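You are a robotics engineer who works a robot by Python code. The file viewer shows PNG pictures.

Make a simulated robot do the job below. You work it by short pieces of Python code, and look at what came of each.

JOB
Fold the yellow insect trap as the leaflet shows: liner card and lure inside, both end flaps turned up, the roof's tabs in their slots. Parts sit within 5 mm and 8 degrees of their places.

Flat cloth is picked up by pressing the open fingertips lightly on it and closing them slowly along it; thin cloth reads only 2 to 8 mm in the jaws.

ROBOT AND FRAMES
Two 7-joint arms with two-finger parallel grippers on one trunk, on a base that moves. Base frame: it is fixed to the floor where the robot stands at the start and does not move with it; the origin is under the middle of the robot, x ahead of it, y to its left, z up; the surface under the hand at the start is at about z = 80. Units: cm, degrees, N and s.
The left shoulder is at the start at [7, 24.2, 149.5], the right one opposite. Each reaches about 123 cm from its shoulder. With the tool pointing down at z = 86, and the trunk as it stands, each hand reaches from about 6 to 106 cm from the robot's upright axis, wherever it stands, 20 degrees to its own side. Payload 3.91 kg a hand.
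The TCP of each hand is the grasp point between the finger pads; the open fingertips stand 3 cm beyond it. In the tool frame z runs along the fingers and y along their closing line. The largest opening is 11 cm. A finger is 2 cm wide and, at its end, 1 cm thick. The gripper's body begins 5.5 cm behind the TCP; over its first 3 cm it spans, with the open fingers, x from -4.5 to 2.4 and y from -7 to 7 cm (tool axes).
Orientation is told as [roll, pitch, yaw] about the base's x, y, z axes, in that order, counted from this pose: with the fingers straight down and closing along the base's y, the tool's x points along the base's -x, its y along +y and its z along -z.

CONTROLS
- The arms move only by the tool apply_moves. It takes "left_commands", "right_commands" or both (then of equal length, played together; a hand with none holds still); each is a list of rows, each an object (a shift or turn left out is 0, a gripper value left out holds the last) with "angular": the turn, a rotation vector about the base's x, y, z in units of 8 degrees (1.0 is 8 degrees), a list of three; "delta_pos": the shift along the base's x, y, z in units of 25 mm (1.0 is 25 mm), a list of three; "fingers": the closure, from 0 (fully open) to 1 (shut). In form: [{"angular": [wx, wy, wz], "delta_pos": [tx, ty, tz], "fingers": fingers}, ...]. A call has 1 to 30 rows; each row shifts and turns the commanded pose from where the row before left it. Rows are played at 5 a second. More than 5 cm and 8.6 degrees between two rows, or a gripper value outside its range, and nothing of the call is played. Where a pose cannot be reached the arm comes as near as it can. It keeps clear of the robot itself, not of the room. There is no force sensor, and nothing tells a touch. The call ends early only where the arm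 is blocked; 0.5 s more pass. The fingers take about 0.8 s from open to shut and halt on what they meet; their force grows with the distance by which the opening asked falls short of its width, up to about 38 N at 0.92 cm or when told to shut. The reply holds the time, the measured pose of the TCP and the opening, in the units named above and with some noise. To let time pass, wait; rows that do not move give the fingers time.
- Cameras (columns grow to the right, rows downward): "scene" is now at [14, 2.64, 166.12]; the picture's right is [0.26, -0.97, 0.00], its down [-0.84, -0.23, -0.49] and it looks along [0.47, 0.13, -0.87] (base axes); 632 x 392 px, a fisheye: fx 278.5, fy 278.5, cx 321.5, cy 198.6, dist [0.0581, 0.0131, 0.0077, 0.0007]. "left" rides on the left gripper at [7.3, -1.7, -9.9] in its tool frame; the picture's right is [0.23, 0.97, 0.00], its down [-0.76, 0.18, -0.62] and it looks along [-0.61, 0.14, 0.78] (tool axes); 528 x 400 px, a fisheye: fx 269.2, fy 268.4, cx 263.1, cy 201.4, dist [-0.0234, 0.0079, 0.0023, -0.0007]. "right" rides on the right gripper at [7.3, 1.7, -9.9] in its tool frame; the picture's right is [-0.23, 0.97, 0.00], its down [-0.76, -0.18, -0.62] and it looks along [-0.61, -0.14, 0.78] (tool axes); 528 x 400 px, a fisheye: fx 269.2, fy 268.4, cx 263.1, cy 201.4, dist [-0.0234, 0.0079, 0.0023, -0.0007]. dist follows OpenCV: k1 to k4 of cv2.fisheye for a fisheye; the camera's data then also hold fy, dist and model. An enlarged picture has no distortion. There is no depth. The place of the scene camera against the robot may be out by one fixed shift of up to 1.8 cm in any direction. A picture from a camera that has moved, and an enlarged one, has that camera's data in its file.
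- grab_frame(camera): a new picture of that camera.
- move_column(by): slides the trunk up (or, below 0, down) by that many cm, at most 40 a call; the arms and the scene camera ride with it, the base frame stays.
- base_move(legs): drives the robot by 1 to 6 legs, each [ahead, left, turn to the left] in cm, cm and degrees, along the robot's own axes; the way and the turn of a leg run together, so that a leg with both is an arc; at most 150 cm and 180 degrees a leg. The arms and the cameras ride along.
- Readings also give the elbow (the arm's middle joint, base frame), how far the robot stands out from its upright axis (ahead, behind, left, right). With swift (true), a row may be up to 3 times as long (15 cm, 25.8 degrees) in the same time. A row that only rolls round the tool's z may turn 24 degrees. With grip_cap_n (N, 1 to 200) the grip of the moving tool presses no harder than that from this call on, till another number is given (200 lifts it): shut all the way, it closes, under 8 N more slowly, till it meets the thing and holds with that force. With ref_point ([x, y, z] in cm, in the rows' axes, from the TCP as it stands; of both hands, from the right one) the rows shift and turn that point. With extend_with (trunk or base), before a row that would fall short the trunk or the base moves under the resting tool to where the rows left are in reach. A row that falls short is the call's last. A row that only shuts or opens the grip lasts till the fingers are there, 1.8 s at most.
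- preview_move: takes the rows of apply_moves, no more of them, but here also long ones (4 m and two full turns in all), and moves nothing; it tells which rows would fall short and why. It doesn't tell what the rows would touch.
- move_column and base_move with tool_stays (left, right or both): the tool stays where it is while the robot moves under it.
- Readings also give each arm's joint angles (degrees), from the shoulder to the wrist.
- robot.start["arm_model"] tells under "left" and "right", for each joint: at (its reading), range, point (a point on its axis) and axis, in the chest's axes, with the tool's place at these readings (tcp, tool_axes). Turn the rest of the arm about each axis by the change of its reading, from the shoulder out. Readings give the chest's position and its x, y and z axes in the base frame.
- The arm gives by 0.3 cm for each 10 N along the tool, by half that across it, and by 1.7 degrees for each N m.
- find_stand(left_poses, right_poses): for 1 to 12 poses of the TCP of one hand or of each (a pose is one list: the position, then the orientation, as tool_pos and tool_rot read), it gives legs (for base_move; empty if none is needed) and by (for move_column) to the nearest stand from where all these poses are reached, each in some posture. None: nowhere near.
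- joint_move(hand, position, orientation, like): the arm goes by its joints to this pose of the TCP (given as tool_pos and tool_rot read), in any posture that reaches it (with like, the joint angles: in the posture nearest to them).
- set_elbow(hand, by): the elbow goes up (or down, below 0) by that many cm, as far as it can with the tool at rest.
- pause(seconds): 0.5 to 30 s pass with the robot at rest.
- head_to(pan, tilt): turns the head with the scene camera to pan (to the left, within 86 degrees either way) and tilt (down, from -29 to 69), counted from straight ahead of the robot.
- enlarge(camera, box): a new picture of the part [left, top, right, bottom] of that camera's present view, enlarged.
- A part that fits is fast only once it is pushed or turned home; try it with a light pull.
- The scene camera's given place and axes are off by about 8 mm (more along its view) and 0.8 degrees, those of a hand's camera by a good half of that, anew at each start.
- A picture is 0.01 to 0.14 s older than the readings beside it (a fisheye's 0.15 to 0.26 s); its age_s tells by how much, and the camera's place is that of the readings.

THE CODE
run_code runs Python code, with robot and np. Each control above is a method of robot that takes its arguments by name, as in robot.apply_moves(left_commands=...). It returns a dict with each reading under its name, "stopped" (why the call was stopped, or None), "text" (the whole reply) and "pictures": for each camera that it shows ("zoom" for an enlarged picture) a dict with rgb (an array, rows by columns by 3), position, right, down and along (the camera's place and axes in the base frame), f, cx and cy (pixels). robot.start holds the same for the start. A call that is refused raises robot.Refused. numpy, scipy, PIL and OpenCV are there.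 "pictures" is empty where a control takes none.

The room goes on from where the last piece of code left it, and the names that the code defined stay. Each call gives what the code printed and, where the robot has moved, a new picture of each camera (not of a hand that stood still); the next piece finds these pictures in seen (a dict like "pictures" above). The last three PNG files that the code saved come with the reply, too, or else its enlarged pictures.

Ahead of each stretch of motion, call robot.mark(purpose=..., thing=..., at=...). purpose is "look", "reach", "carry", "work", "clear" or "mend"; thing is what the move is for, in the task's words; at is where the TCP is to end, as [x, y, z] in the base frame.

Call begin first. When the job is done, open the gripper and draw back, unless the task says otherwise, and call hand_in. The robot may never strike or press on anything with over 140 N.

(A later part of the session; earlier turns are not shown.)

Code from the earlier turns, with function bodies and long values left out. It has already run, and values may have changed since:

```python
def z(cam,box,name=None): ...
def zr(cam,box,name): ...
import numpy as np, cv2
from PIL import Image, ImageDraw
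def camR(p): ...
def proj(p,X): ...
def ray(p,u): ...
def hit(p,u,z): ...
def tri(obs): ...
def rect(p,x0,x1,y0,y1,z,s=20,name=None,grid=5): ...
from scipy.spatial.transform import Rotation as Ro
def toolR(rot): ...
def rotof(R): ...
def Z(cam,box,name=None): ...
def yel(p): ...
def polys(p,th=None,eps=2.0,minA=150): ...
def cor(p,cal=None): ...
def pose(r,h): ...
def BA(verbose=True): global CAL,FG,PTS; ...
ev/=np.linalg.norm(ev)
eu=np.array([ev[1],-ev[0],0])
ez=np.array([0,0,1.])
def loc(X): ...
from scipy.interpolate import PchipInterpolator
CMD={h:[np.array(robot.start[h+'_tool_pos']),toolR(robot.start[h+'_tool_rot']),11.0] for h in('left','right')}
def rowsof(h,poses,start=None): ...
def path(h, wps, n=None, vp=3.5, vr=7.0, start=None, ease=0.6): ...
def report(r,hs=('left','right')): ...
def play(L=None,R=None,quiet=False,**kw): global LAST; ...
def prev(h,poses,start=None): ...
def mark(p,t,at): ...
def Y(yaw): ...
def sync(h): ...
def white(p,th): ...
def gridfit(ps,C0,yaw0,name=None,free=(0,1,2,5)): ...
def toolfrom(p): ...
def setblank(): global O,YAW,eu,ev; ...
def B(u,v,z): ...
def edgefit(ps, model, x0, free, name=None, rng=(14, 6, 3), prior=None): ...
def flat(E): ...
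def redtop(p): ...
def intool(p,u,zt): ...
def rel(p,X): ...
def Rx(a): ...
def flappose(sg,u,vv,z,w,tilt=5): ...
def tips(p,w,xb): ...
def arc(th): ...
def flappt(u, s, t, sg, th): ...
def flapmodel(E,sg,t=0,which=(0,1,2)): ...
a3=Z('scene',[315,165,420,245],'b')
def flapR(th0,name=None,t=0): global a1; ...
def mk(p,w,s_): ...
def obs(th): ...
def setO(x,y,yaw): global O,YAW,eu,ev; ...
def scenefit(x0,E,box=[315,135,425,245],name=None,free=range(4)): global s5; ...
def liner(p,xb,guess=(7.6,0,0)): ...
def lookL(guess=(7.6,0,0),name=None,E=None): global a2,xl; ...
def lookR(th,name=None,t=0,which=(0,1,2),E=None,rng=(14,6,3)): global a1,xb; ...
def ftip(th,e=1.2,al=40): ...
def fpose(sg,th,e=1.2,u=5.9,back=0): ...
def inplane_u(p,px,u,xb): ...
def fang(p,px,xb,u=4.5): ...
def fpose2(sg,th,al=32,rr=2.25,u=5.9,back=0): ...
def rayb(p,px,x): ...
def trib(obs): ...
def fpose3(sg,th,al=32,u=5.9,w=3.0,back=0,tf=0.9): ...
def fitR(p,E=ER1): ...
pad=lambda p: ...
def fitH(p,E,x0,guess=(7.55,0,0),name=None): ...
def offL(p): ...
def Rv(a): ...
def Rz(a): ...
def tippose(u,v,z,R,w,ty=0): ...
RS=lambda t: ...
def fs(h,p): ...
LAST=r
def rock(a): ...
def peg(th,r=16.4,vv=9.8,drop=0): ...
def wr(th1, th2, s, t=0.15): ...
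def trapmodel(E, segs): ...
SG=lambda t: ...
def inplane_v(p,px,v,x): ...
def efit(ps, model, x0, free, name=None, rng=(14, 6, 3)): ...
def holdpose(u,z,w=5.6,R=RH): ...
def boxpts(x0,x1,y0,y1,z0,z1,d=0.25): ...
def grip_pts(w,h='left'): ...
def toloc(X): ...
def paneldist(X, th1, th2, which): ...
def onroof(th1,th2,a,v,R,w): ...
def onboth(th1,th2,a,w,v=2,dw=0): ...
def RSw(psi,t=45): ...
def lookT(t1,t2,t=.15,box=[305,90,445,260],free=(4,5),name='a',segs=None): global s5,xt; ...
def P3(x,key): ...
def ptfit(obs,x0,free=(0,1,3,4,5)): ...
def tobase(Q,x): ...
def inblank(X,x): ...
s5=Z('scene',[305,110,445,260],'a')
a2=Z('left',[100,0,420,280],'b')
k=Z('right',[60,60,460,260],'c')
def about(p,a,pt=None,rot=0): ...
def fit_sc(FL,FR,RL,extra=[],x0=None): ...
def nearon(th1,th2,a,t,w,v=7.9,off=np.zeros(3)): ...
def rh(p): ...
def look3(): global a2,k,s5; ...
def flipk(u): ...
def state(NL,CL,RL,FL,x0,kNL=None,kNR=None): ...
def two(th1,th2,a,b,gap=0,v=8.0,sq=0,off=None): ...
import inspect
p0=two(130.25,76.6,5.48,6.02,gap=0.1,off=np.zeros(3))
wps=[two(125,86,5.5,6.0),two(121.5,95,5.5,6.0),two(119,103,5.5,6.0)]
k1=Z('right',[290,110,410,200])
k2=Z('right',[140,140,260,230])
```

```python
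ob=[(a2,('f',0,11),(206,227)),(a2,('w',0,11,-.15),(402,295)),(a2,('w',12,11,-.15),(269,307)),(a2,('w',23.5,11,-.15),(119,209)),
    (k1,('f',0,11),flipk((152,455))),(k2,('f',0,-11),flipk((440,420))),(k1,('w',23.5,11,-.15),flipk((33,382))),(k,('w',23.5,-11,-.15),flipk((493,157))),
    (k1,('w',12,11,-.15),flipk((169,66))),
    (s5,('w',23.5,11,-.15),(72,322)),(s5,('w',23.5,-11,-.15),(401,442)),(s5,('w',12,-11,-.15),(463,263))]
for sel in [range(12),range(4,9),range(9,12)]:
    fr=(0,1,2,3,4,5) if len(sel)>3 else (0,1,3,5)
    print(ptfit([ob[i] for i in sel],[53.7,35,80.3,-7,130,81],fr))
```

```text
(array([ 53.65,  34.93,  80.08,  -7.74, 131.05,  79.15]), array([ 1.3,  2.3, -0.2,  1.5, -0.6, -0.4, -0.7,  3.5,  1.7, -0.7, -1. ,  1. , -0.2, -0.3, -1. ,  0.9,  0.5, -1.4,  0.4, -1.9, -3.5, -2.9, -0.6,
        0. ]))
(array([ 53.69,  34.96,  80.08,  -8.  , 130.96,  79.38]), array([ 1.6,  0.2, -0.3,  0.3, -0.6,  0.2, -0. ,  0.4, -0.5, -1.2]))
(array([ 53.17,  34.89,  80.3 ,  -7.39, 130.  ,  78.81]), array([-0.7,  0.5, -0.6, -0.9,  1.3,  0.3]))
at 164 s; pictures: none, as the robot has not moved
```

```python
setO(53.67,34.95,-7.8)
OFF=0.2*eu+0.1*ev-0.12*ez
p0=two(130.5,80,4.4,5.2); print('model',p0[0],p0[2],'cmd',CMD['left'][0],CMD['left'][2])
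wps=[two(130.5,80,4.4,6.5,gap=.1),two(130.5,80.5,4.45,7.7,gap=.1),two(130.5,83,4.6,8.7,gap=.1),two(130.5,87,4.9,9.0,gap=.05),two(130,92,5.3,9.3)]
for w in wps: print(w[0],w[2],Ro.from_matrix(w[1]@Y(YAW-90).T).magnitude()*57.3)
P=path('left',wps,n=14); print(prev('left',P))
print(wr(130.5,92,23.9,0))
```

```text
model [61.22 42.09 89.09] 7.564362020072736 cmd [61.14 42.27 89.1 ] 7.404048212583401
[61.9  42.   88.57] 8.700666889625419 17.916162638962593
[62.44 41.92 88.02] 9.744159228079353 21.237468356515006
[62.81 41.87 87.49] 10.561897729572632 22.48685655592609
[62.79 41.88 87.16] 10.692941822305466 21.103915851250235
[62.81 41.87 86.82] 10.750046972677039 19.526517795737558
every row is in reach
{'stopped': None, 'text': 'every row is in reach', 'every row is in reach': '', 'pictures': {}}
[-2.97  0.94]
at 164 s; pictures: scene
```

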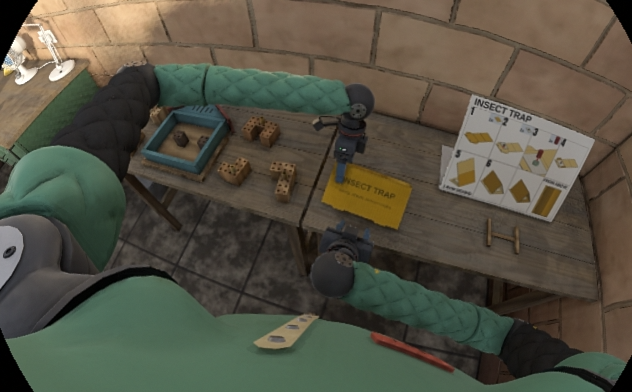

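```python
from scipy.optimize import brentq
def twow(t1,t2,a,w,gap=0,**kw):
    b=brentq(lambda b: np.linalg.norm(wr(t1,t2,12+a,-.15)-wr(t1,t2,12-b,-.15-gap))-w,3.5,13); p=two(t1,t2,a,b,gap=gap,**kw); p[2]=w; return p,b
rows=[(130.5,80,4.4,7.8,.05),(130.5,80,4.4,8.4,.1),(130.5,80,4.4,9.0,.1),(130.5,80.5,4.42,9.6,.1),(130.5,81,4.45,10.2,.1),(130.5,82,4.5,10.7,.1),(130.5,84,4.65,10.7,.08),(130.5,86,4.8,10.7,.05),(130.5,88,5.0,10.7,.03),(130.3,90,5.15,10.7,0),(130.1,91.3,5.25,10.7,0),(130,92,5.3,10.7,0)]
P=[twow(*r) for r in rows]; print([round(b,2) for p,b in P])
mark('work','roof of the insect trap',P[-1][0][0])
play(L=[p for p,b in P]); look3()
```

```text
[5.45, 6.14, 6.85, 7.56, 8.25, 8.84, 8.91, 8.99, 9.04, 9.15, 9.21, 9.24]
left [62.82 41.71 87.29] [-19.2  -0.2 -97.9] w 10.71 | err [ 0.04 -0.17  0.45] [-0.22 -0.14 -0.1 ] j [ 70.  35. -96. 105.  86. -86. -28.] elb [ 50.  86. 118.]
t 167.1 stopped None
at 167 s; pictures: scene, left, a.png, b.png, c.png
```

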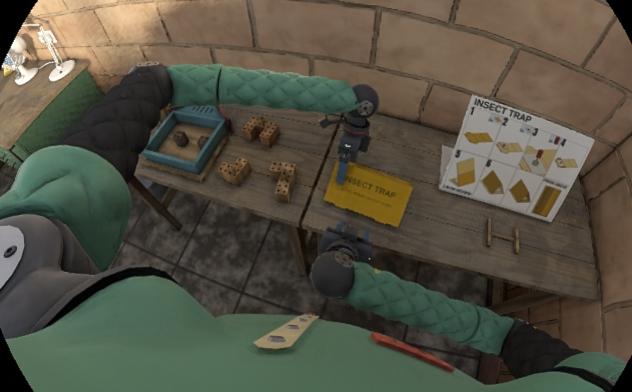

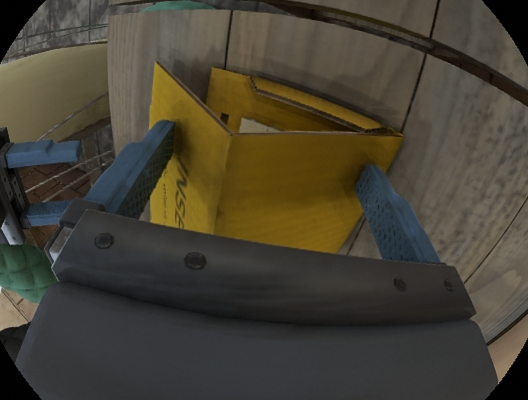

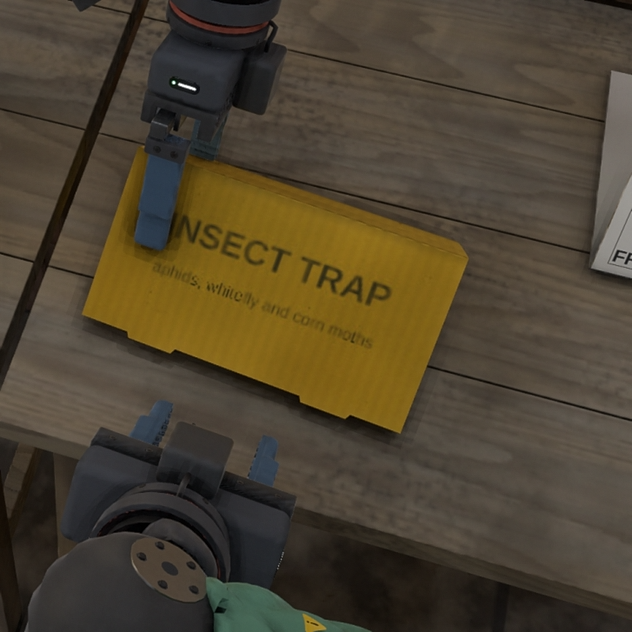

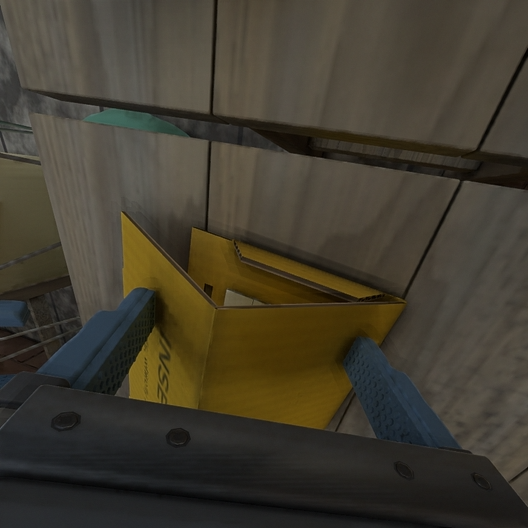

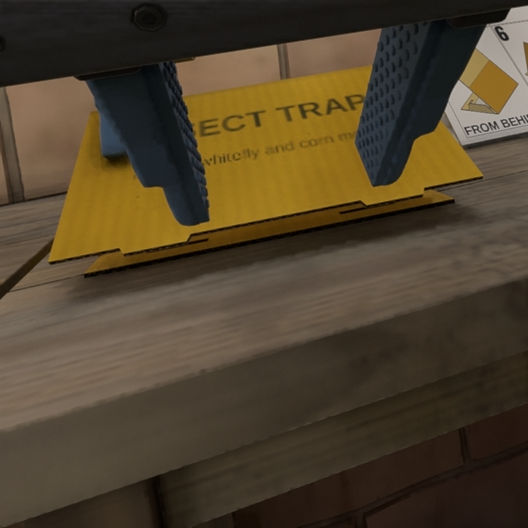

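```python
def st2(L4,K4,x0):
    NL,CL,RL,FL=L4; kNL,kNR,kFL,kFR=K4
    ob=[(a2,('f',0,11),NL),(a2,('w',0,11,-.15),CL),(a2,('w',12,11,-.15),RL),(a2,('w',23.5,11,-.15),FL)]
    ob+=[(k,key,flipk(u)) for key,u in [(('f',0,11),kNL),(('f',0,-11),kNR),(('w',23.5,11,-.15),kFL),(('w',23.5,-11,-.15),kFR)] if u]
    ob=[o for o in ob if o[2]]
    x,res=ptfit(ob,x0,(0,1,2,3,4,5)); print('all',x,res)
    P,R=toolfrom(a2); w=LAST['left_width']
    y,res=ptfit([o for o in ob if o[0] is a2],x,(0,1,2,4,5)); print('left',y,res)
    for s_ in(-1,1):
        t=inblank(P+R@np.array([0,s_*w/2,3]),y); d=t[[0,2]]-wr(y[4],y[5],12,0); a=np.radians(y[4]+y[5]) if s_<0 else np.radians(y[4])
        print('tip',t,'from ridge',round(abs(d@[np.cos(a),np.sin(a)]),2),'off face',round(d@[np.sin(a),-np.cos(a)]-.15,2))
    print('tab',wr(x[4],x[5],23.9,0))
    return x
x=st2([(192,227),(406,302),(217,309),(122,212)],[(84,275),(454,200),(49,262),(483,177)],[54,35,80.3,-8,130,88])
```

```text
all [ 54.    34.78  80.07  -7.8  130.7   86.79] [ 0.6  2.2 -0.3  0.1  0.6 -1.5  1.9  2.8  2.4 -0.4 -1.2  1.   2.2 -0.4 -1.1  1.7]
left [ 53.98  34.89  80.24  -7.8  129.93  87.52] [-1.   0.5  0.7 -0.8  0.2 -0.7 -0.2  1.5]
tip [1.67 8.08 6.02] from ridge 5.2 off face 0.02
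tip [11.78  8.06  2.48] from ridge 8.81 off face 0.14
tab [-3.67  1.7 ]
at 167 s; pictures: none, as the robot has not moved
```

```python
setO(53.99,34.85,-7.8)
OFF=0.1*eu+0.1*ev-0.3*ez
p0=two(130,87.3,5.2,8.85); print('model',p0[0],p0[2],'cmd',CMD['left'][0],CMD['left'][2])
def qpath(states,n,sq=0.1):
    S=np.array(states,float); T=np.linspace(0,1,len(S)); f=PchipInterpolator(T,S); out=[]; w=CMD['left'][2]
    P=[two(*f(t),sq=sq) for t in np.arange(1,n+1)/n]; wend=P[-1][2]; m=max(1,int(abs(w-wend)/0.31)); lev=np.linspace(w,wend,m+1)
    for p in P: p[2]=float(lev[np.argmin(abs(lev-p[2]))])
    return P
P=qpath([(130,87.3,5.2,8.85),(126,93,5.2,8.87),(122.5,98,5.2,8.9),(120,102,5.2,8.9)],11)
print([round(p[2],2) for p in P],P[-1][0])
mark('work','roof of the insect trap',P[-1][0])
play(L=P); look3()
```

```text
model [62.82 41.82 87.  ] 10.674801110840344 cmd [62.78 41.88 86.84] 10.7
[10.39, 10.39, 10.07, 10.07, 10.07, 9.76, 9.76, 9.76, 9.76, 9.45, 9.45] [64.35 41.61 87.43]
left [64.15 41.35 87.49] [-26.6   0.  -97.9] w 9.47 | err [-0.2  -0.26  0.06] [ 0.01  0.08 -0.1 ] j [ 70.  33. -95.  99.  93. -91. -31.] elb [ 51.  84. 117.]
t 170.0 stopped None
at 170 s; pictures: scene, left, a.png, b.png, c.png
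```

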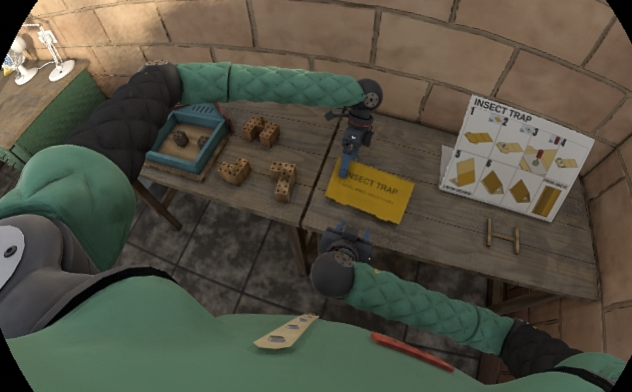

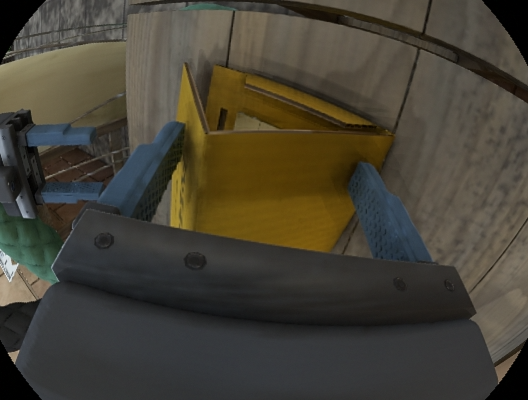

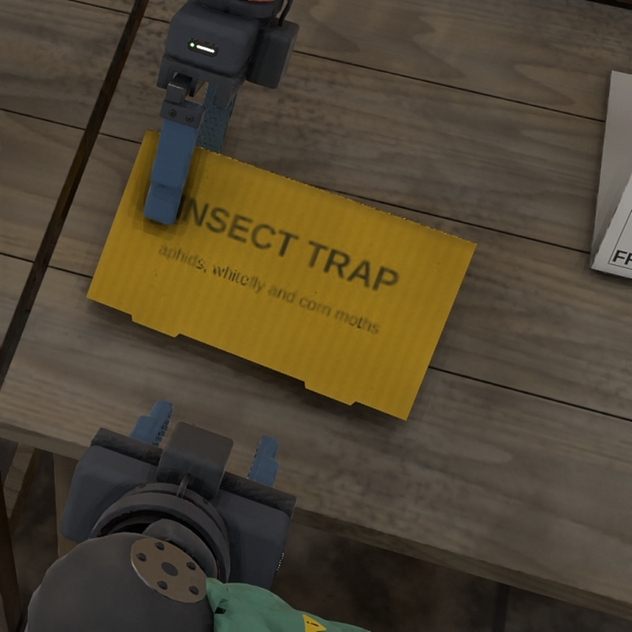

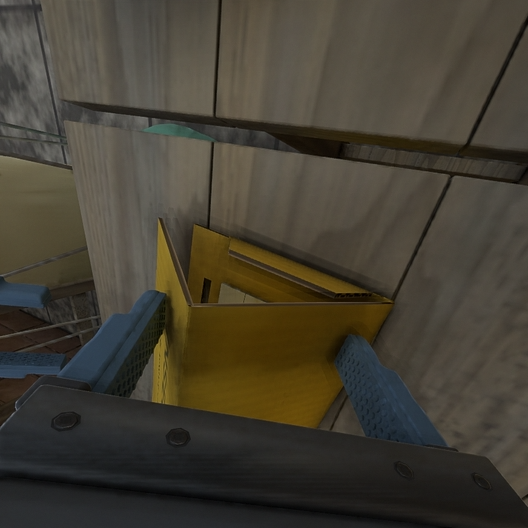

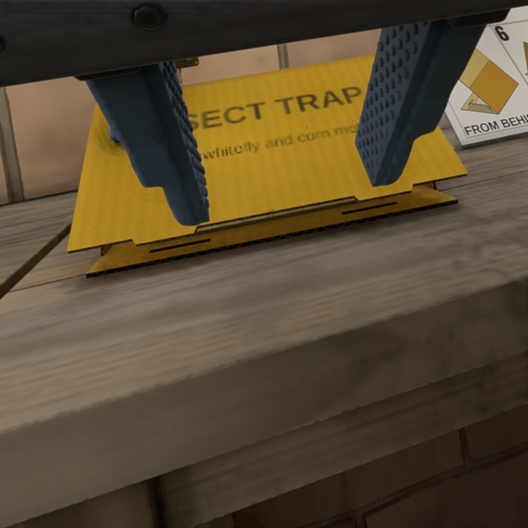

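```python
x=st2([(193,224),(393,303),(191,306),(158,218)],[(86,274),(457,200),(67,250),(468,173)],[54,35,80.3,-8,121,100])
```

```text
all [ 53.8   34.7   80.14  -7.97 124.11 100.18] [ 1.2  2.6  0.5  0.1  0.3 -0.1  0.1  2.8  3.6 -1.  -1.7  1.5  1.7 -1.2  0.3  0.9]
left [ 53.77  34.81  80.24  -7.97 123.18 101.23] [-0.1  0.7  0.7 -1.6 -0.2 -0.2 -0.3  1.6]
tip [3.78 8.18 6.76] from ridge 4.52 off face -0.11
tip [12.23  8.2   2.5 ] from ridge 9.04 off face 0.16
tab [-1.65  1.48]
at 170 s; pictures: none, as the robot has not moved
```

```python
setO(53.87,34.8,-7.95)
OFF=0.15*eu+0.25*ev-0.15*ez
p0=two(123.3,101,4.52,9.04,sq=.1); print('model',p0[0],p0[2],'cmd',CMD['left'][0],CMD['left'][2],np.degrees(Ro.from_matrix(p0[1]@CMD['left'][1].T).as_rotvec()))
S=[(123.3,101,4.52,9.04),(120.5,105,4.52,8.9),(118.3,109.5,4.52,8.7),(117.3,114,4.52,8.5)]
P=qpath(S,10)
print([round(p[2],2) for p in P],P[-1][0],wr(*S[-1][:2],23.9,0))
r=prev('left',P)
```

```text
model [64.35 41.67 87.42] 9.418698933703764 cmd [64.35 41.61 87.43] 9.449744199458904 [ 0.16  1.16 -0.15]
[9.45, 9.08, 9.08, 9.08, 8.71, 8.71, 8.34, 8.34, 7.97, 7.97] [65.21 41.55 87.8 ] [0.66 1.23]
every row is in reach
at 170 s; pictures: scene
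```

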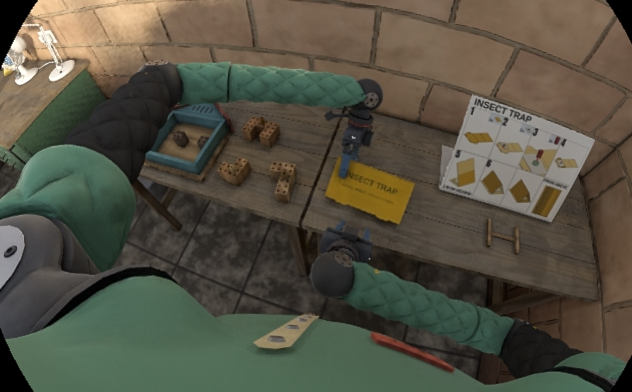

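```python
mark('work','roof of the insect trap',P[-1][0])
play(L=P); look3()
```

```text
left [65.   41.42 87.9 ] [-30.4  -0.3 -97.8] w 8.04 | err [-0.21 -0.13  0.1 ] [-0.26  0.29  0.15] j [ 70.  32. -94.  97.  96. -93. -33.] elb [ 52.  84. 117.]
t 172.2 stopped None
at 172 s; pictures: scene, left, a.png, b.png, c.png
```

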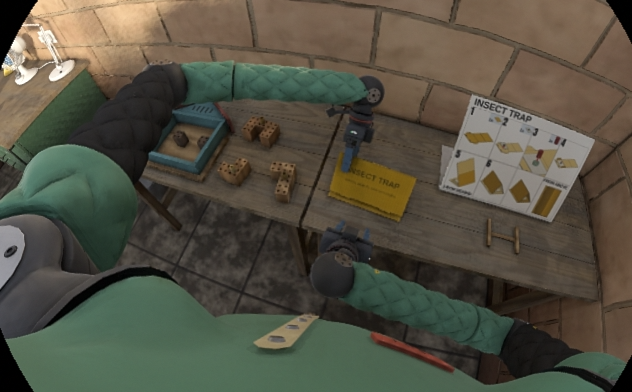

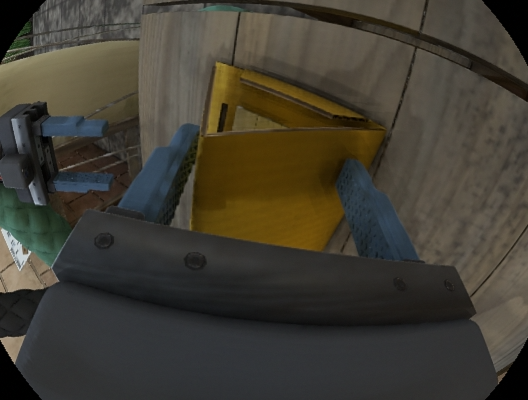

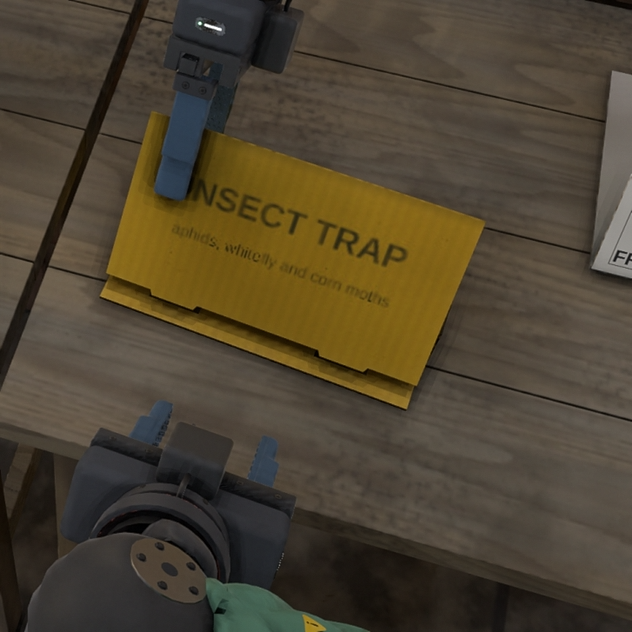

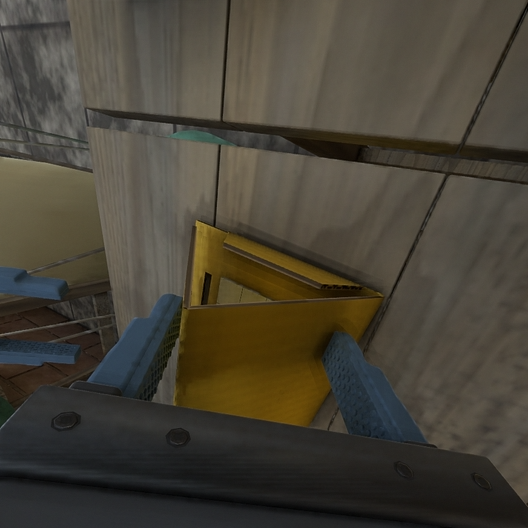

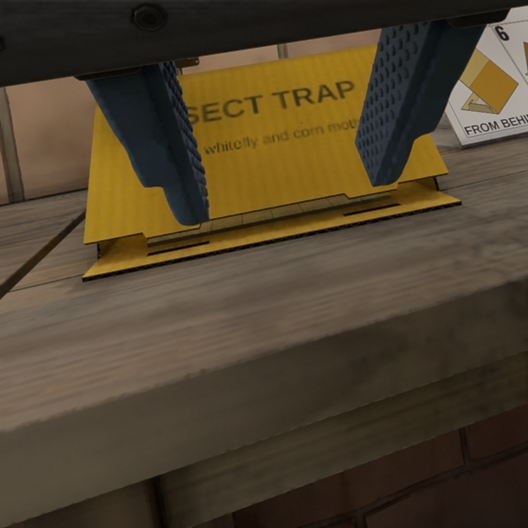

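```python
def close3():
    global k1,k2,a3
    a3=Z('left',[170,45,290,165],'a')
    k1=Z('right',[290,110,400,200]); Image.fromarray(k1['rgb'][::-1,::-1]).save('b.png')
    k2=Z('right',[145,140,255,230]); Image.fromarray(k2['rgb'][::-1,::-1]).save('c.png')
x=st2([(196,221),(383,296),(184,308),(194,223)],[(82,278),(461,201),(83,242),(448,173)],[54,35,80.3,-8,118,113])
close3()
```

```text
all [ 53.33  34.74  80.22  -8.2  116.69 116.17] [-0.4 -0.  -0.3  0.5  2.4 -3.1  0.7  3.8  2.4  1.1 -2.4  1.9  0.6 -0.6 -1.7  1.8]
left [ 53.39  34.81  80.44  -8.2  116.1  116.54] [-1.8 -1.1  0.9  0.3  0.7 -1.3 -0.7  3.1]
tip [5.49 8.12 7.04] from ridge 4.57 off face -0.07
tip [12.41  8.14  2.95] from ridge 8.69 off face 0.15
tab [1.03 1.09]
at 172 s; pictures: a.png, b.png, c.png
```

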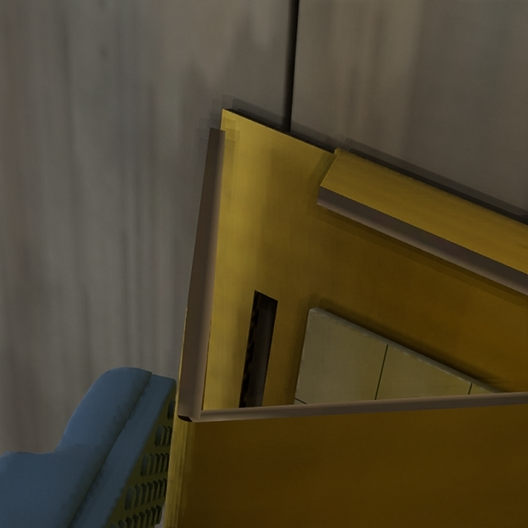

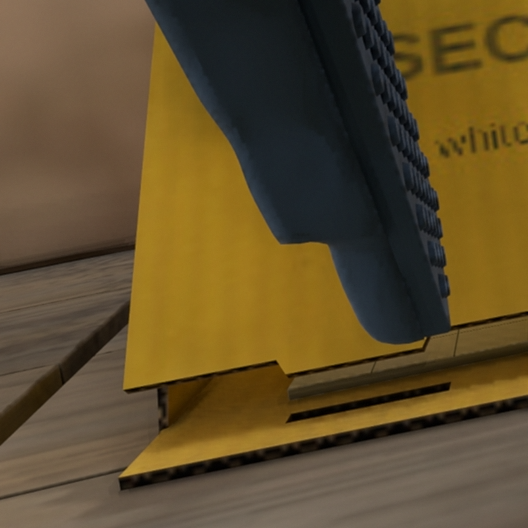

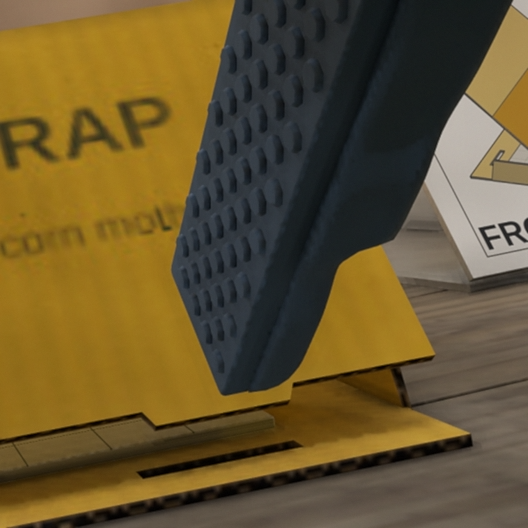

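```python
obL=[(a3,('f',0,11),(224,109)),(a3,('w',23.5,11,-.15),(210,128)),(a3,('w',23.5,11,.15),(225,131)),(a3,('w',12,11,-.15),(179,416)),(a3,('f',1.33,7.9),(255,290)),(a3,('f',2.03,7.9),(278,301)),(a2,('w',0,11,-.15),(383,296))]
obR=[(k1,('f',0,11),flipk((119,477))),(k1,('w',23.5,11,-.15),flipk((123,389))),(k1,('f',1.33,7.9),flipk((286,421))),(k1,('f',1.33,4.1),flipk((451,389))),
     (k2,('f',0,-11),flipk((473,433))),(k2,('w',23.5,-11,-.15),flipk((435,356))),(k2,('f',1.33,-4.1),flipk((143,478))),(k2,('f',1.33,-7.9),flipk((303,446)))]
x0=[53.35,34.78,80.3,-8.2,116.5,116.3,0,0]
for nm,o,fr in [('L',obL,(0,1,2,4,5)),('L+p',obL,(0,1,2,4,5,7)),('R',obR,(0,1,2,3,4,5)),('all',obL+obR,(0,1,2,3,4,5,6,7))]:
    y,res=ptfit(o,x0,fr); print(nm,y,res,'tab',wr(y[4],y[5],23.9,0))
```

```text
L [ 53.61  34.81  80.6   -8.2  117.08 115.26   0.     0.  ] [-3.9  1.1 -0.9  0.2  0.6  1.1  2.1 -2.  -2.7  0.2  0.3  1.3  4.7  1.9] tab [0.87 1.11]
L+p [ 53.52  34.81  80.39  -8.2  115.92 115.76   0.    -0.74] [-1.1  0.4 -1.1  1.1  0.4  2.   0.1 -0.7 -0.9 -2.   1.7 -0.9  3.   1.4] tab [0.98 1.31]
R [ 53.63  34.72  80.11  -8.31 117.06 115.37   0.     0.  ] [-0.6  1.2 -1.1 -0.5  2.7 -1.7 -1.   0.   2.5  0.2 -0.8  0.8  2.1 -0.7 -3.9  0.5] tab [0.89 1.1 ]
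all [ 53.49  34.71  80.16  -7.72 116.9  115.27   0.53  -0.4 ] [-1.3  4.4  0.3  3.7  1.5  4.3  0.5 -4.9  0.6 -0.3  3.1  0.3  1.7 -0.3  3.7  3.2  3.6  4.6  5.1  0.2 -0.5  1.3  0.3 -2.6 -3.1  0.5  0.5 -1.1 -5.6
 -0.9] tab [0.87 1.15]
at 172 s; pictures: none, as the robot has not moved
```

```python
setO(53.55,34.77,-8.2)
def relpath(cur,new,n,w,ab=(4.57,8.69),ab2=None,extra=np.zeros(3)):
    p0=two(*cur,*ab); c=CMD['left']; out=[]; ab2=ab2 or ab
    for i in range(1,n+1):
        t=i/n; p=two(*(np.array(cur)*(1-t)+np.array(new)*t),*(np.array(ab)*(1-t)+np.array(ab2)*t))
        out.append([c[0]+p[0]-p0[0]+t*extra,p[1]@p0[1].T@c[1],w if t>=0.3 else c[2]])
    print('model dw',round(p[2]-p0[2],2),'dpos',p[0]-p0[0],'tab',wr(*new,23.9,0)); return out
P=relpath((116.8,115.4),(119.3,119.3),5,7.58)
mark('work',"the roof's tabs into their slots",P[-1][0])
play(L=P); close3()
```

```text
model dw -0.31 dpos [-0.22  0.03 -0.23] tab [1.53 0.16]
left [64.78 41.46 87.63] [-27.4   0.  -97.7] w 7.66 | err [-0.21 -0.12  0.07] [0.02 0.02 0.25] j [ 70.  33. -95.  98.  94. -91. -32.] elb [ 52.  84. 117.]
t 173.5 stopped None
at 174 s; pictures: scene, left, a.png, b.png, c.png
```

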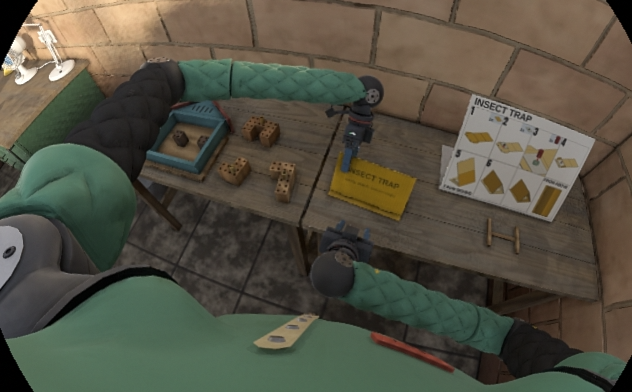

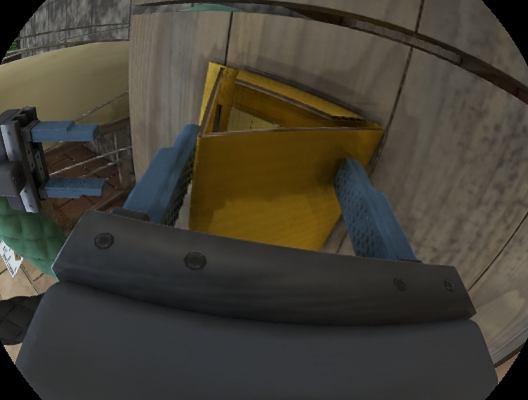

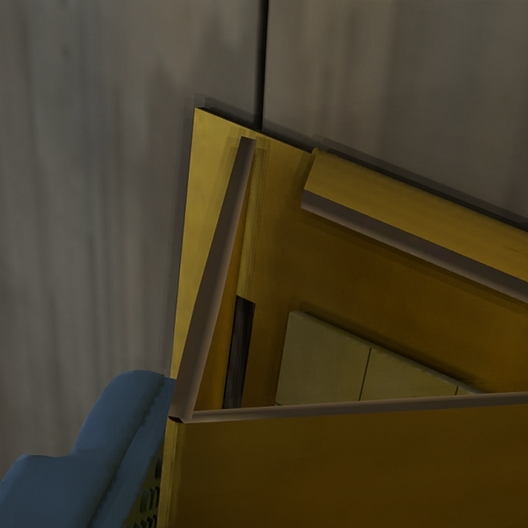

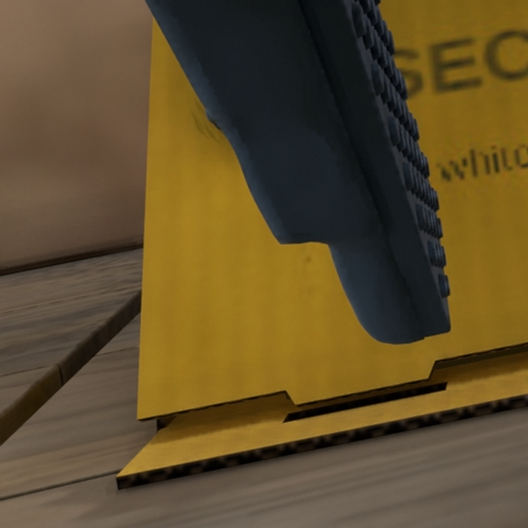

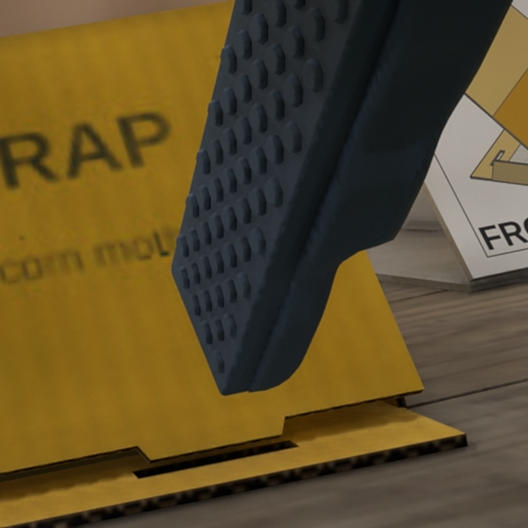

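```python
obL=[(a3,('f',0,11),(195,107)),(a3,('w',23.5,11,-.15),(242,136)),(a3,('w',23.5,11,.15),(256,139)),(a3,('w',12,11,-.15),(168,417)),(a3,('f',2.03,7.9),(255,303))]
a2=Z('left',[100,0,440,280],'a')
obR=[(k1,('f',0,11),flipk((116,476))),(k1,('w',23.5,11,-.15),flipk((137,418))),(k1,('f',1.33,7.9),flipk((282,422))),(k1,('f',1.33,4.1),flipk((447,389))),
     (k2,('f',0,-11),flipk((467,434))),(k2,('w',23.5,-11,-.15),flipk((424,390))),(k2,('f',1.33,-4.1),flipk((141,478))),(k2,('f',1.33,-7.9),flipk((298,446)))]
x0=[53.55,34.78,80.3,-8.2,119,119,0,0]
for nm,o,fr in [('L',obL,(0,1,2,4,5)),('R',obR,(0,1,2,3,4,5))]:
    y,res=ptfit(o,x0,fr); print(nm,y,res,'tab',wr(y[4],y[5],23.9,0))
k3=Z('right',[300,120,360,170]); Image.fromarray(k3['rgb'][::-1,::-1]).save('b.png')
a4=Z('left',[195,55,255,135],'c')
```

```text
L [ 53.91  35.12  80.67  -8.2  119.99 118.83   0.     0.  ] [-4.9  0.5 -1.  -1.5  1.5 -0.4  1.7 -1.   0.7  3.9] tab [1.44 0.06]
R [ 53.7   34.82  80.1   -8.31 119.08 119.11   0.     0.  ] [-0.6  0.4 -0.6 -0.6  1.8 -0.7 -1.7 -0.   1.4  0.8 -0.3  0.8  4.3 -0.9 -4.4  0.2] tab [1.49 0.23]
at 174 s; pictures: a.png, b.png, c.png
```

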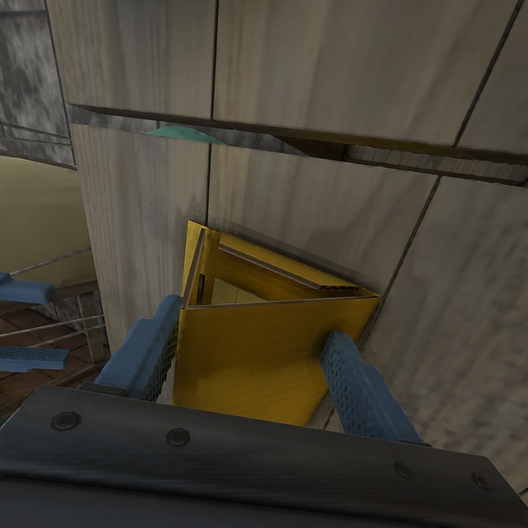

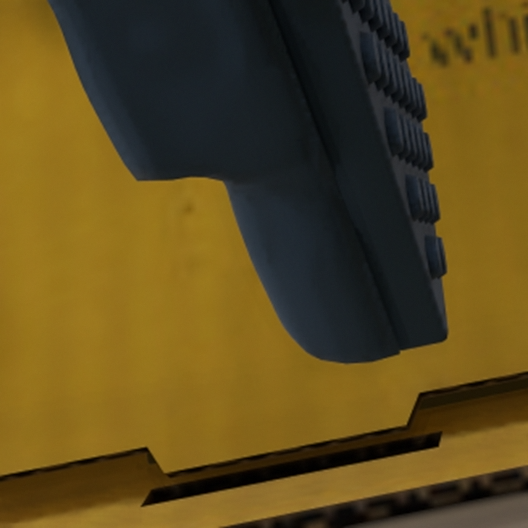

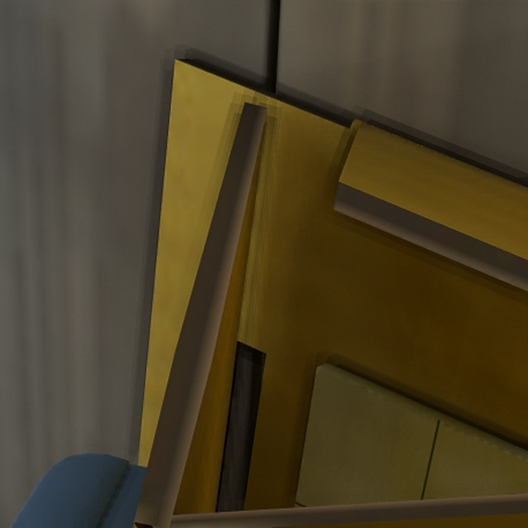

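```python
setO(53.68,34.8,-8.3)
P1=relpath((119.3,119.1),(119.5,120.8),3,7.27,ab=(4.57,8.69),ab2=(4.57,8.5))
keep=CMD['left']; CMD['left']=P1[-1]
P2=relpath((119.5,120.8),(121.7,120.7),4,7.27,ab=(4.57,8.5)); CMD['left']=keep
mark('work',"the roof's tabs into their slots",P2[-1][0])
play(L=P1+P2); close3()
```

```text
model dw -0.29 dpos [-0.05  0.01  0.05] tab [ 1.79 -0.04]
model dw 0.01 dpos [-0.29  0.04 -0.14] tab [ 1.78 -0.49]
left [64.45 41.47 87.62] [-24.1  -0.2 -98. ] w 7.36 | err [-0.2  -0.16  0.14] [-0.17  0.   -0.05] j [ 71.  34. -95. 100.  92. -89. -31.] elb [ 52.  85. 117.]
t 175.2 stopped None
at 175 s; pictures: scene, left, a.png, b.png, c.png
```

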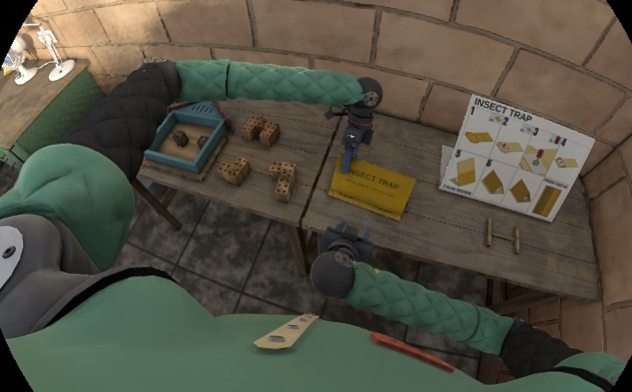

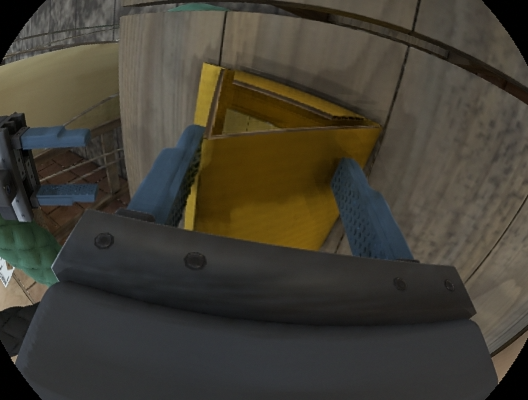

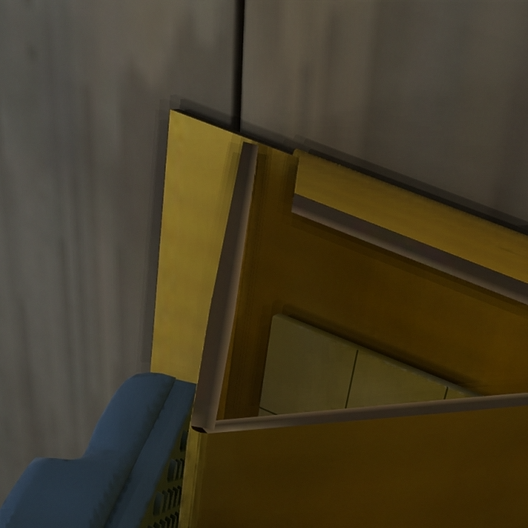

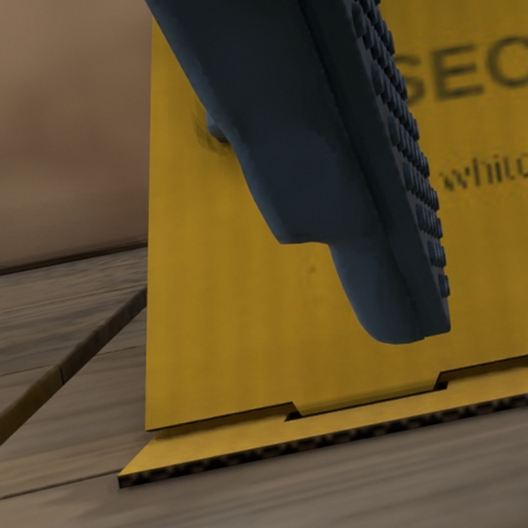

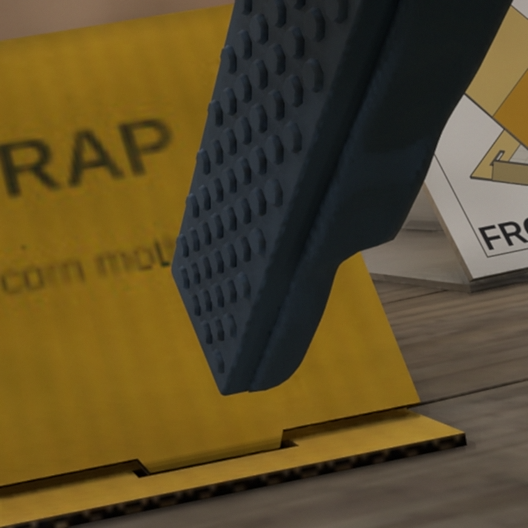

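```python
k3=Z('right',[305,120,365,160]); Image.fromarray(k3['rgb'][::-1,::-1]).save('a.png')
k4=Z('right',[170,140,235,180]); Image.fromarray(k4['rgb'][::-1,::-1]).save('b.png')
a4=Z('left',[195,55,255,135]); Image.fromarray(np.clip(a4['rgb']*2.0,0,255).astype(np.uint8)).save('c.png')
obR=[(k1,('f',0,11),flipk((118,475))),(k1,('w',23.5,11,-.15),flipk((145,430))),(k1,('f',1.33,7.9),flipk((284,421))),(k1,('f',1.33,4.1),flipk((448,389))),
     (k2,('f',0,-11),flipk((467,434))),(k2,('w',23.5,-11,-.15),flipk((421,403))),(k2,('f',1.33,-4.1),flipk((140,477))),(k2,('f',1.33,-7.9),flipk((298,446)))]
obL=[(a3,('f',0,11),(171,109)),(a3,('w',23.5,11,-.15),(243,142)),(a3,('w',23.5,11,.15),(257,144)),(a3,('w',12,11,-.15),(190,427))]
for nm,o,fr in [('L',obL,(0,1,4,5)),('R',obR,(0,1,2,3,4,5))]:
    y,res=ptfit(o,[53.7,34.8,80.3,-8.3,120,120],fr); print(nm,y,res,'tab',wr(y[4],y[5],23.9,0))
```

```text
L [ 53.42  34.97  80.3   -8.3  120.71 120.53] [-5.5  3.3 -1.5  1.1  0.5  3.   3.7 -4.3] tab [ 1.75 -0.27]
R [ 53.75  34.79  80.09  -8.31 120.15 120.42] [-0.6  0.3 -0.7 -0.1  2.3 -1.  -1.7  0.5  2.   1.1 -0.5  0.3  3.2 -1.5 -4.2  0.5] tab [ 1.73 -0.14]
at 175 s; pictures: a.png, b.png, c.png
```

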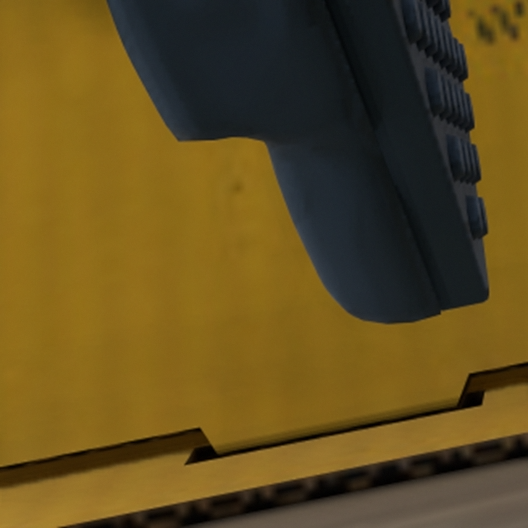

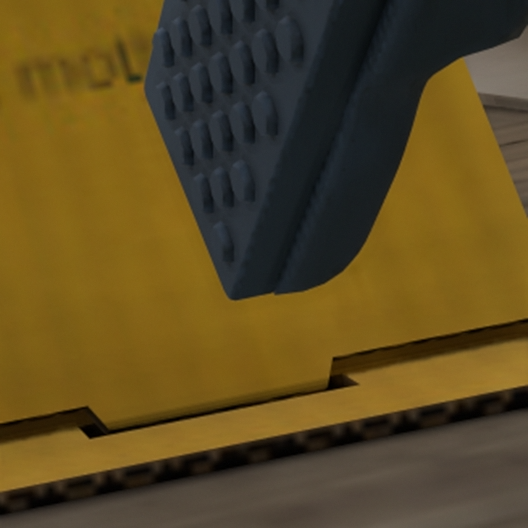

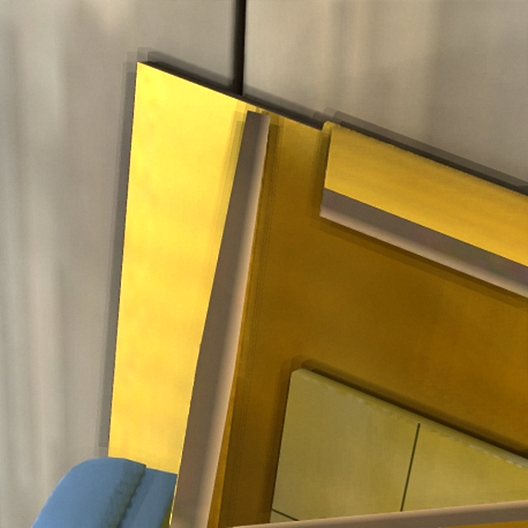

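```python
P=relpath((120.3,120.4),(122.3,119.9),4,7.27,ab=(4.57,8.5),extra=-0.3*ez)
mark('work',"press the roof's tabs home in their slots",P[-1][0])
play(L=P+[P[-1]])
def slots():
    global k3,k4,a4
    k3=Z('right',[305,120,390,180]); Image.fromarray(k3['rgb'][::-1,::-1]).save('a.png')
    k4=Z('right',[150,135,235,190]); Image.fromarray(k4['rgb'][::-1,::-1]).save('b.png')
    a4=Z('left',[185,40,400,200]); Image.fromarray(np.clip(a4['rgb']*1.6,0,255).astype(np.uint8)).save('c.png')
slots()
```

```text
model dw 0.04 dpos [-0.27  0.04 -0.12] tab [ 1.64 -0.53]
left [64.31 41.62 87.54] [-22.2  -0.3 -98. ] w 7.39 | err [-0.07 -0.05  0.49] [-0.25  0.09 -0.05] j [ 70.  34. -95. 101.  90. -88. -30.] elb [ 51.  86. 117.]
t 176.3 stopped None
at 176 s; pictures: scene, a.png, b.png, c.png
```

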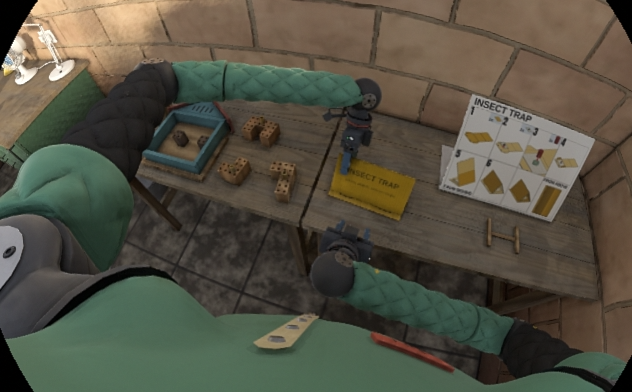

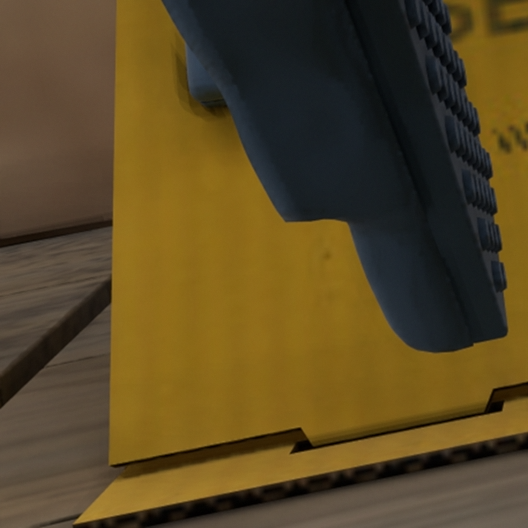

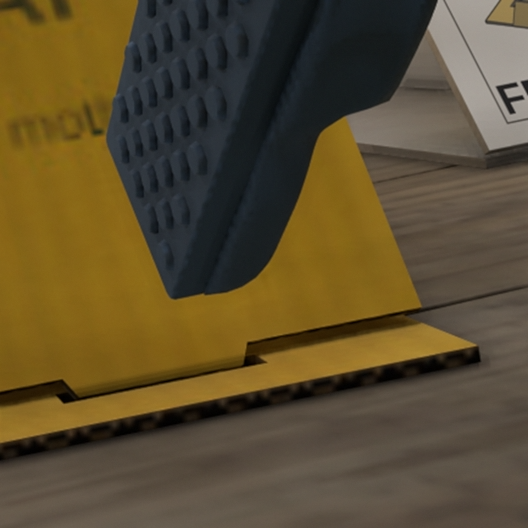

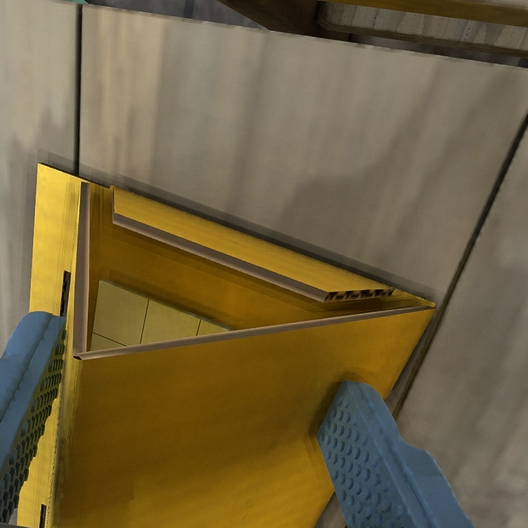

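```python
def fl(p,u): return (p['rgb'].shape[1]-1-u[0],p['rgb'].shape[0]-1-u[1])
obR=[(k3,('f',0,11),fl(k3,(73,525))),(k3,('w',23.5,11,-.15),fl(k3,(109,465))),(k3,('f',1.33,7.9),fl(k3,(289,454))),(k3,('f',1.33,4.1),fl(k3,(502,410))),
     (k4,('f',0,-11),fl(k4,(478,346))),(k4,('w',23.5,-11,-.15),fl(k4,(421,307))),(k4,('f',1.33,-4.1),fl(k4,(65,403))),(k4,('f',1.33,-7.9),fl(k4,(267,363)))]
y,res=ptfit(obR,[53.7,34.8,80.3,-8.3,120,120],(0,1,2,3,4,5)); print(y,res,'tab',wr(y[4],y[5],23.9,0))
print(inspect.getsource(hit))
def rayb(p,u,y):
    q=cor(p); d=np.array(q['along'])+np.array(q['right'])*(u[0]-q['cx'])/q['f']+np.array(q['down'])*(u[1]-q['cy'])/q['f']
    o=inblank(np.array(q['position']),y); return o,inblank(np.array(q['position'])+d,y)-o
for nm,p,u in [('slot near',k3,(289,454)),('slot far',k3,(299,441)),('tab tip outer',k3,(312,445)),('shoulder outer',k3,(301,428)),('tab tip r',k3,(484,411)),('shoulder r',k3,(493,390)),('slot near r',k3,(502,410)),('roof corner',k3,(109,465))]:
    o,d=rayb(p,fl(p,u),y); print(nm,'z=0',o-d*o[2]/d[2],'dir',d/d[0])
obL=[(a4,('f',0,11),(37,163)),(a4,('w',23.5,11,-.15),(80,182)),(a4,('w',12,11,-.15),(73,357)),(a4,('w',0,11,-.15),(438,307)),(a4,('f',1.33,7.9),(64,270)),(a4,('f',1.33,-4.1),(41,505))]
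yl,res=ptfit(obL,[53.7,34.8,80.3,-8.3,120,120],(0,1,2,3,4,5)); print(yl,res,'tab',wr(yl[4],yl[5],23.9,0))
a5=Z('left',[195,95,235,135]); Image.fromarray(np.clip(a5['rgb']*2.2,0,255).astype(np.uint8)).save('c.png')
k5=Z('right',[325,125,385,165]); Image.fromarray(np.clip(k5['rgb'][::-1,::-1]*2.0,0,255).astype(np.uint8)).save('a.png')
lf=Z('scene',[495,170,545,215],'b')
```

```text
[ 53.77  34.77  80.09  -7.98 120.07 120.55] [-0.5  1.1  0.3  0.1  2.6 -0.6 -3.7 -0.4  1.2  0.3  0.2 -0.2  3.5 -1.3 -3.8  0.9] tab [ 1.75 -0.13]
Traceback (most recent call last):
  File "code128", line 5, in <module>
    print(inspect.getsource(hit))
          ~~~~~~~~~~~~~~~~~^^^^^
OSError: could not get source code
at 176 s; pictures: none, as the robot has not moved
```

```python
def rayb(p,u,y):
    q=cor(p); d=np.array(q['along'])+np.array(q['right'])*(u[0]-q['cx'])/q['f']+np.array(q['down'])*(u[1]-q['cy'])/q['f']
    o=inblank(np.array(q['position']),y); return o,inblank(np.array(q['position'])+d,y)-o
for nm,p,u in [('slot near',k3,(289,454)),('slot far',k3,(299,441)),('tab tip outer',k3,(312,445)),('shoulder outer',k3,(301,428)),('tab tip r',k3,(484,411)),('shoulder r',k3,(493,390)),('slot near r',k3,(502,410)),('roof corner',k3,(109,465))]:
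    o,d=rayb(p,fl(p,u),y); print(nm,'z=0',o-d*o[2]/d[2],'dir',d/d[0])
obL=[(a4,('f',0,11),(37,163)),(a4,('w',23.5,11,-.15),(80,182)),(a4,('w',12,11,-.15),(73,357)),(a4,('w',0,11,-.15),(438,307)),(a4,('f',1.33,7.9),(64,270)),(a4,('f',1.33,-4.1),(41,505))]
yl,res=ptfit(obL,[53.7,34.8,80.3,-8.3,120,120],(0,1,2,3,4,5)); print(yl,res,'tab',wr(yl[4],yl[5],23.9,0))
a5=Z('left',[185,85,245,145]); Image.fromarray(np.clip(a5['rgb']*2.2,0,255).astype(np.uint8)).save('c.png')
k5=Z('right',[325,125,385,165]); Image.fromarray(np.clip(k5['rgb'][::-1,::-1]*2.0,0,255).astype(np.uint8)).save('a.png')
lf=Z('scene',[462,160,552,220],'b')
```

```text
slot near z=0 [1.33 7.86 0.  ] dir [ 1.    0.27 -0.32]
slot far z=0 [1.94 7.81 0.  ] dir [ 1.    0.26 -0.31]
tab tip outer z=0 [1.57 7.51 0.  ] dir [ 1.    0.25 -0.31]
shoulder outer z=0 [2.68 7.92 0.  ] dir [ 1.    0.26 -0.3 ]
tab tip r z=0 [1.53 4.5  0.  ] dir [ 1.    0.13 -0.31]
shoulder r z=0 [2.65 4.42 0.  ] dir [ 1.    0.12 -0.3 ]
slot near r z=0 [1.38 4.17 0.  ] dir [ 1.    0.12 -0.32]
roof corner z=0 [ 2.76 11.36  0.  ] dir [ 1.    0.38 -0.3 ]
[ 53.52  34.96  80.43  -8.12 119.7  120.93] [-1.   1.1 -0.1  0.6  1.1 -1.2  0.7  1.2 -2.  -0.4 -0.2 -0.2] tab [ 1.82 -0.1 ]
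at 176 s; pictures: c.png, a.png, b.png
```

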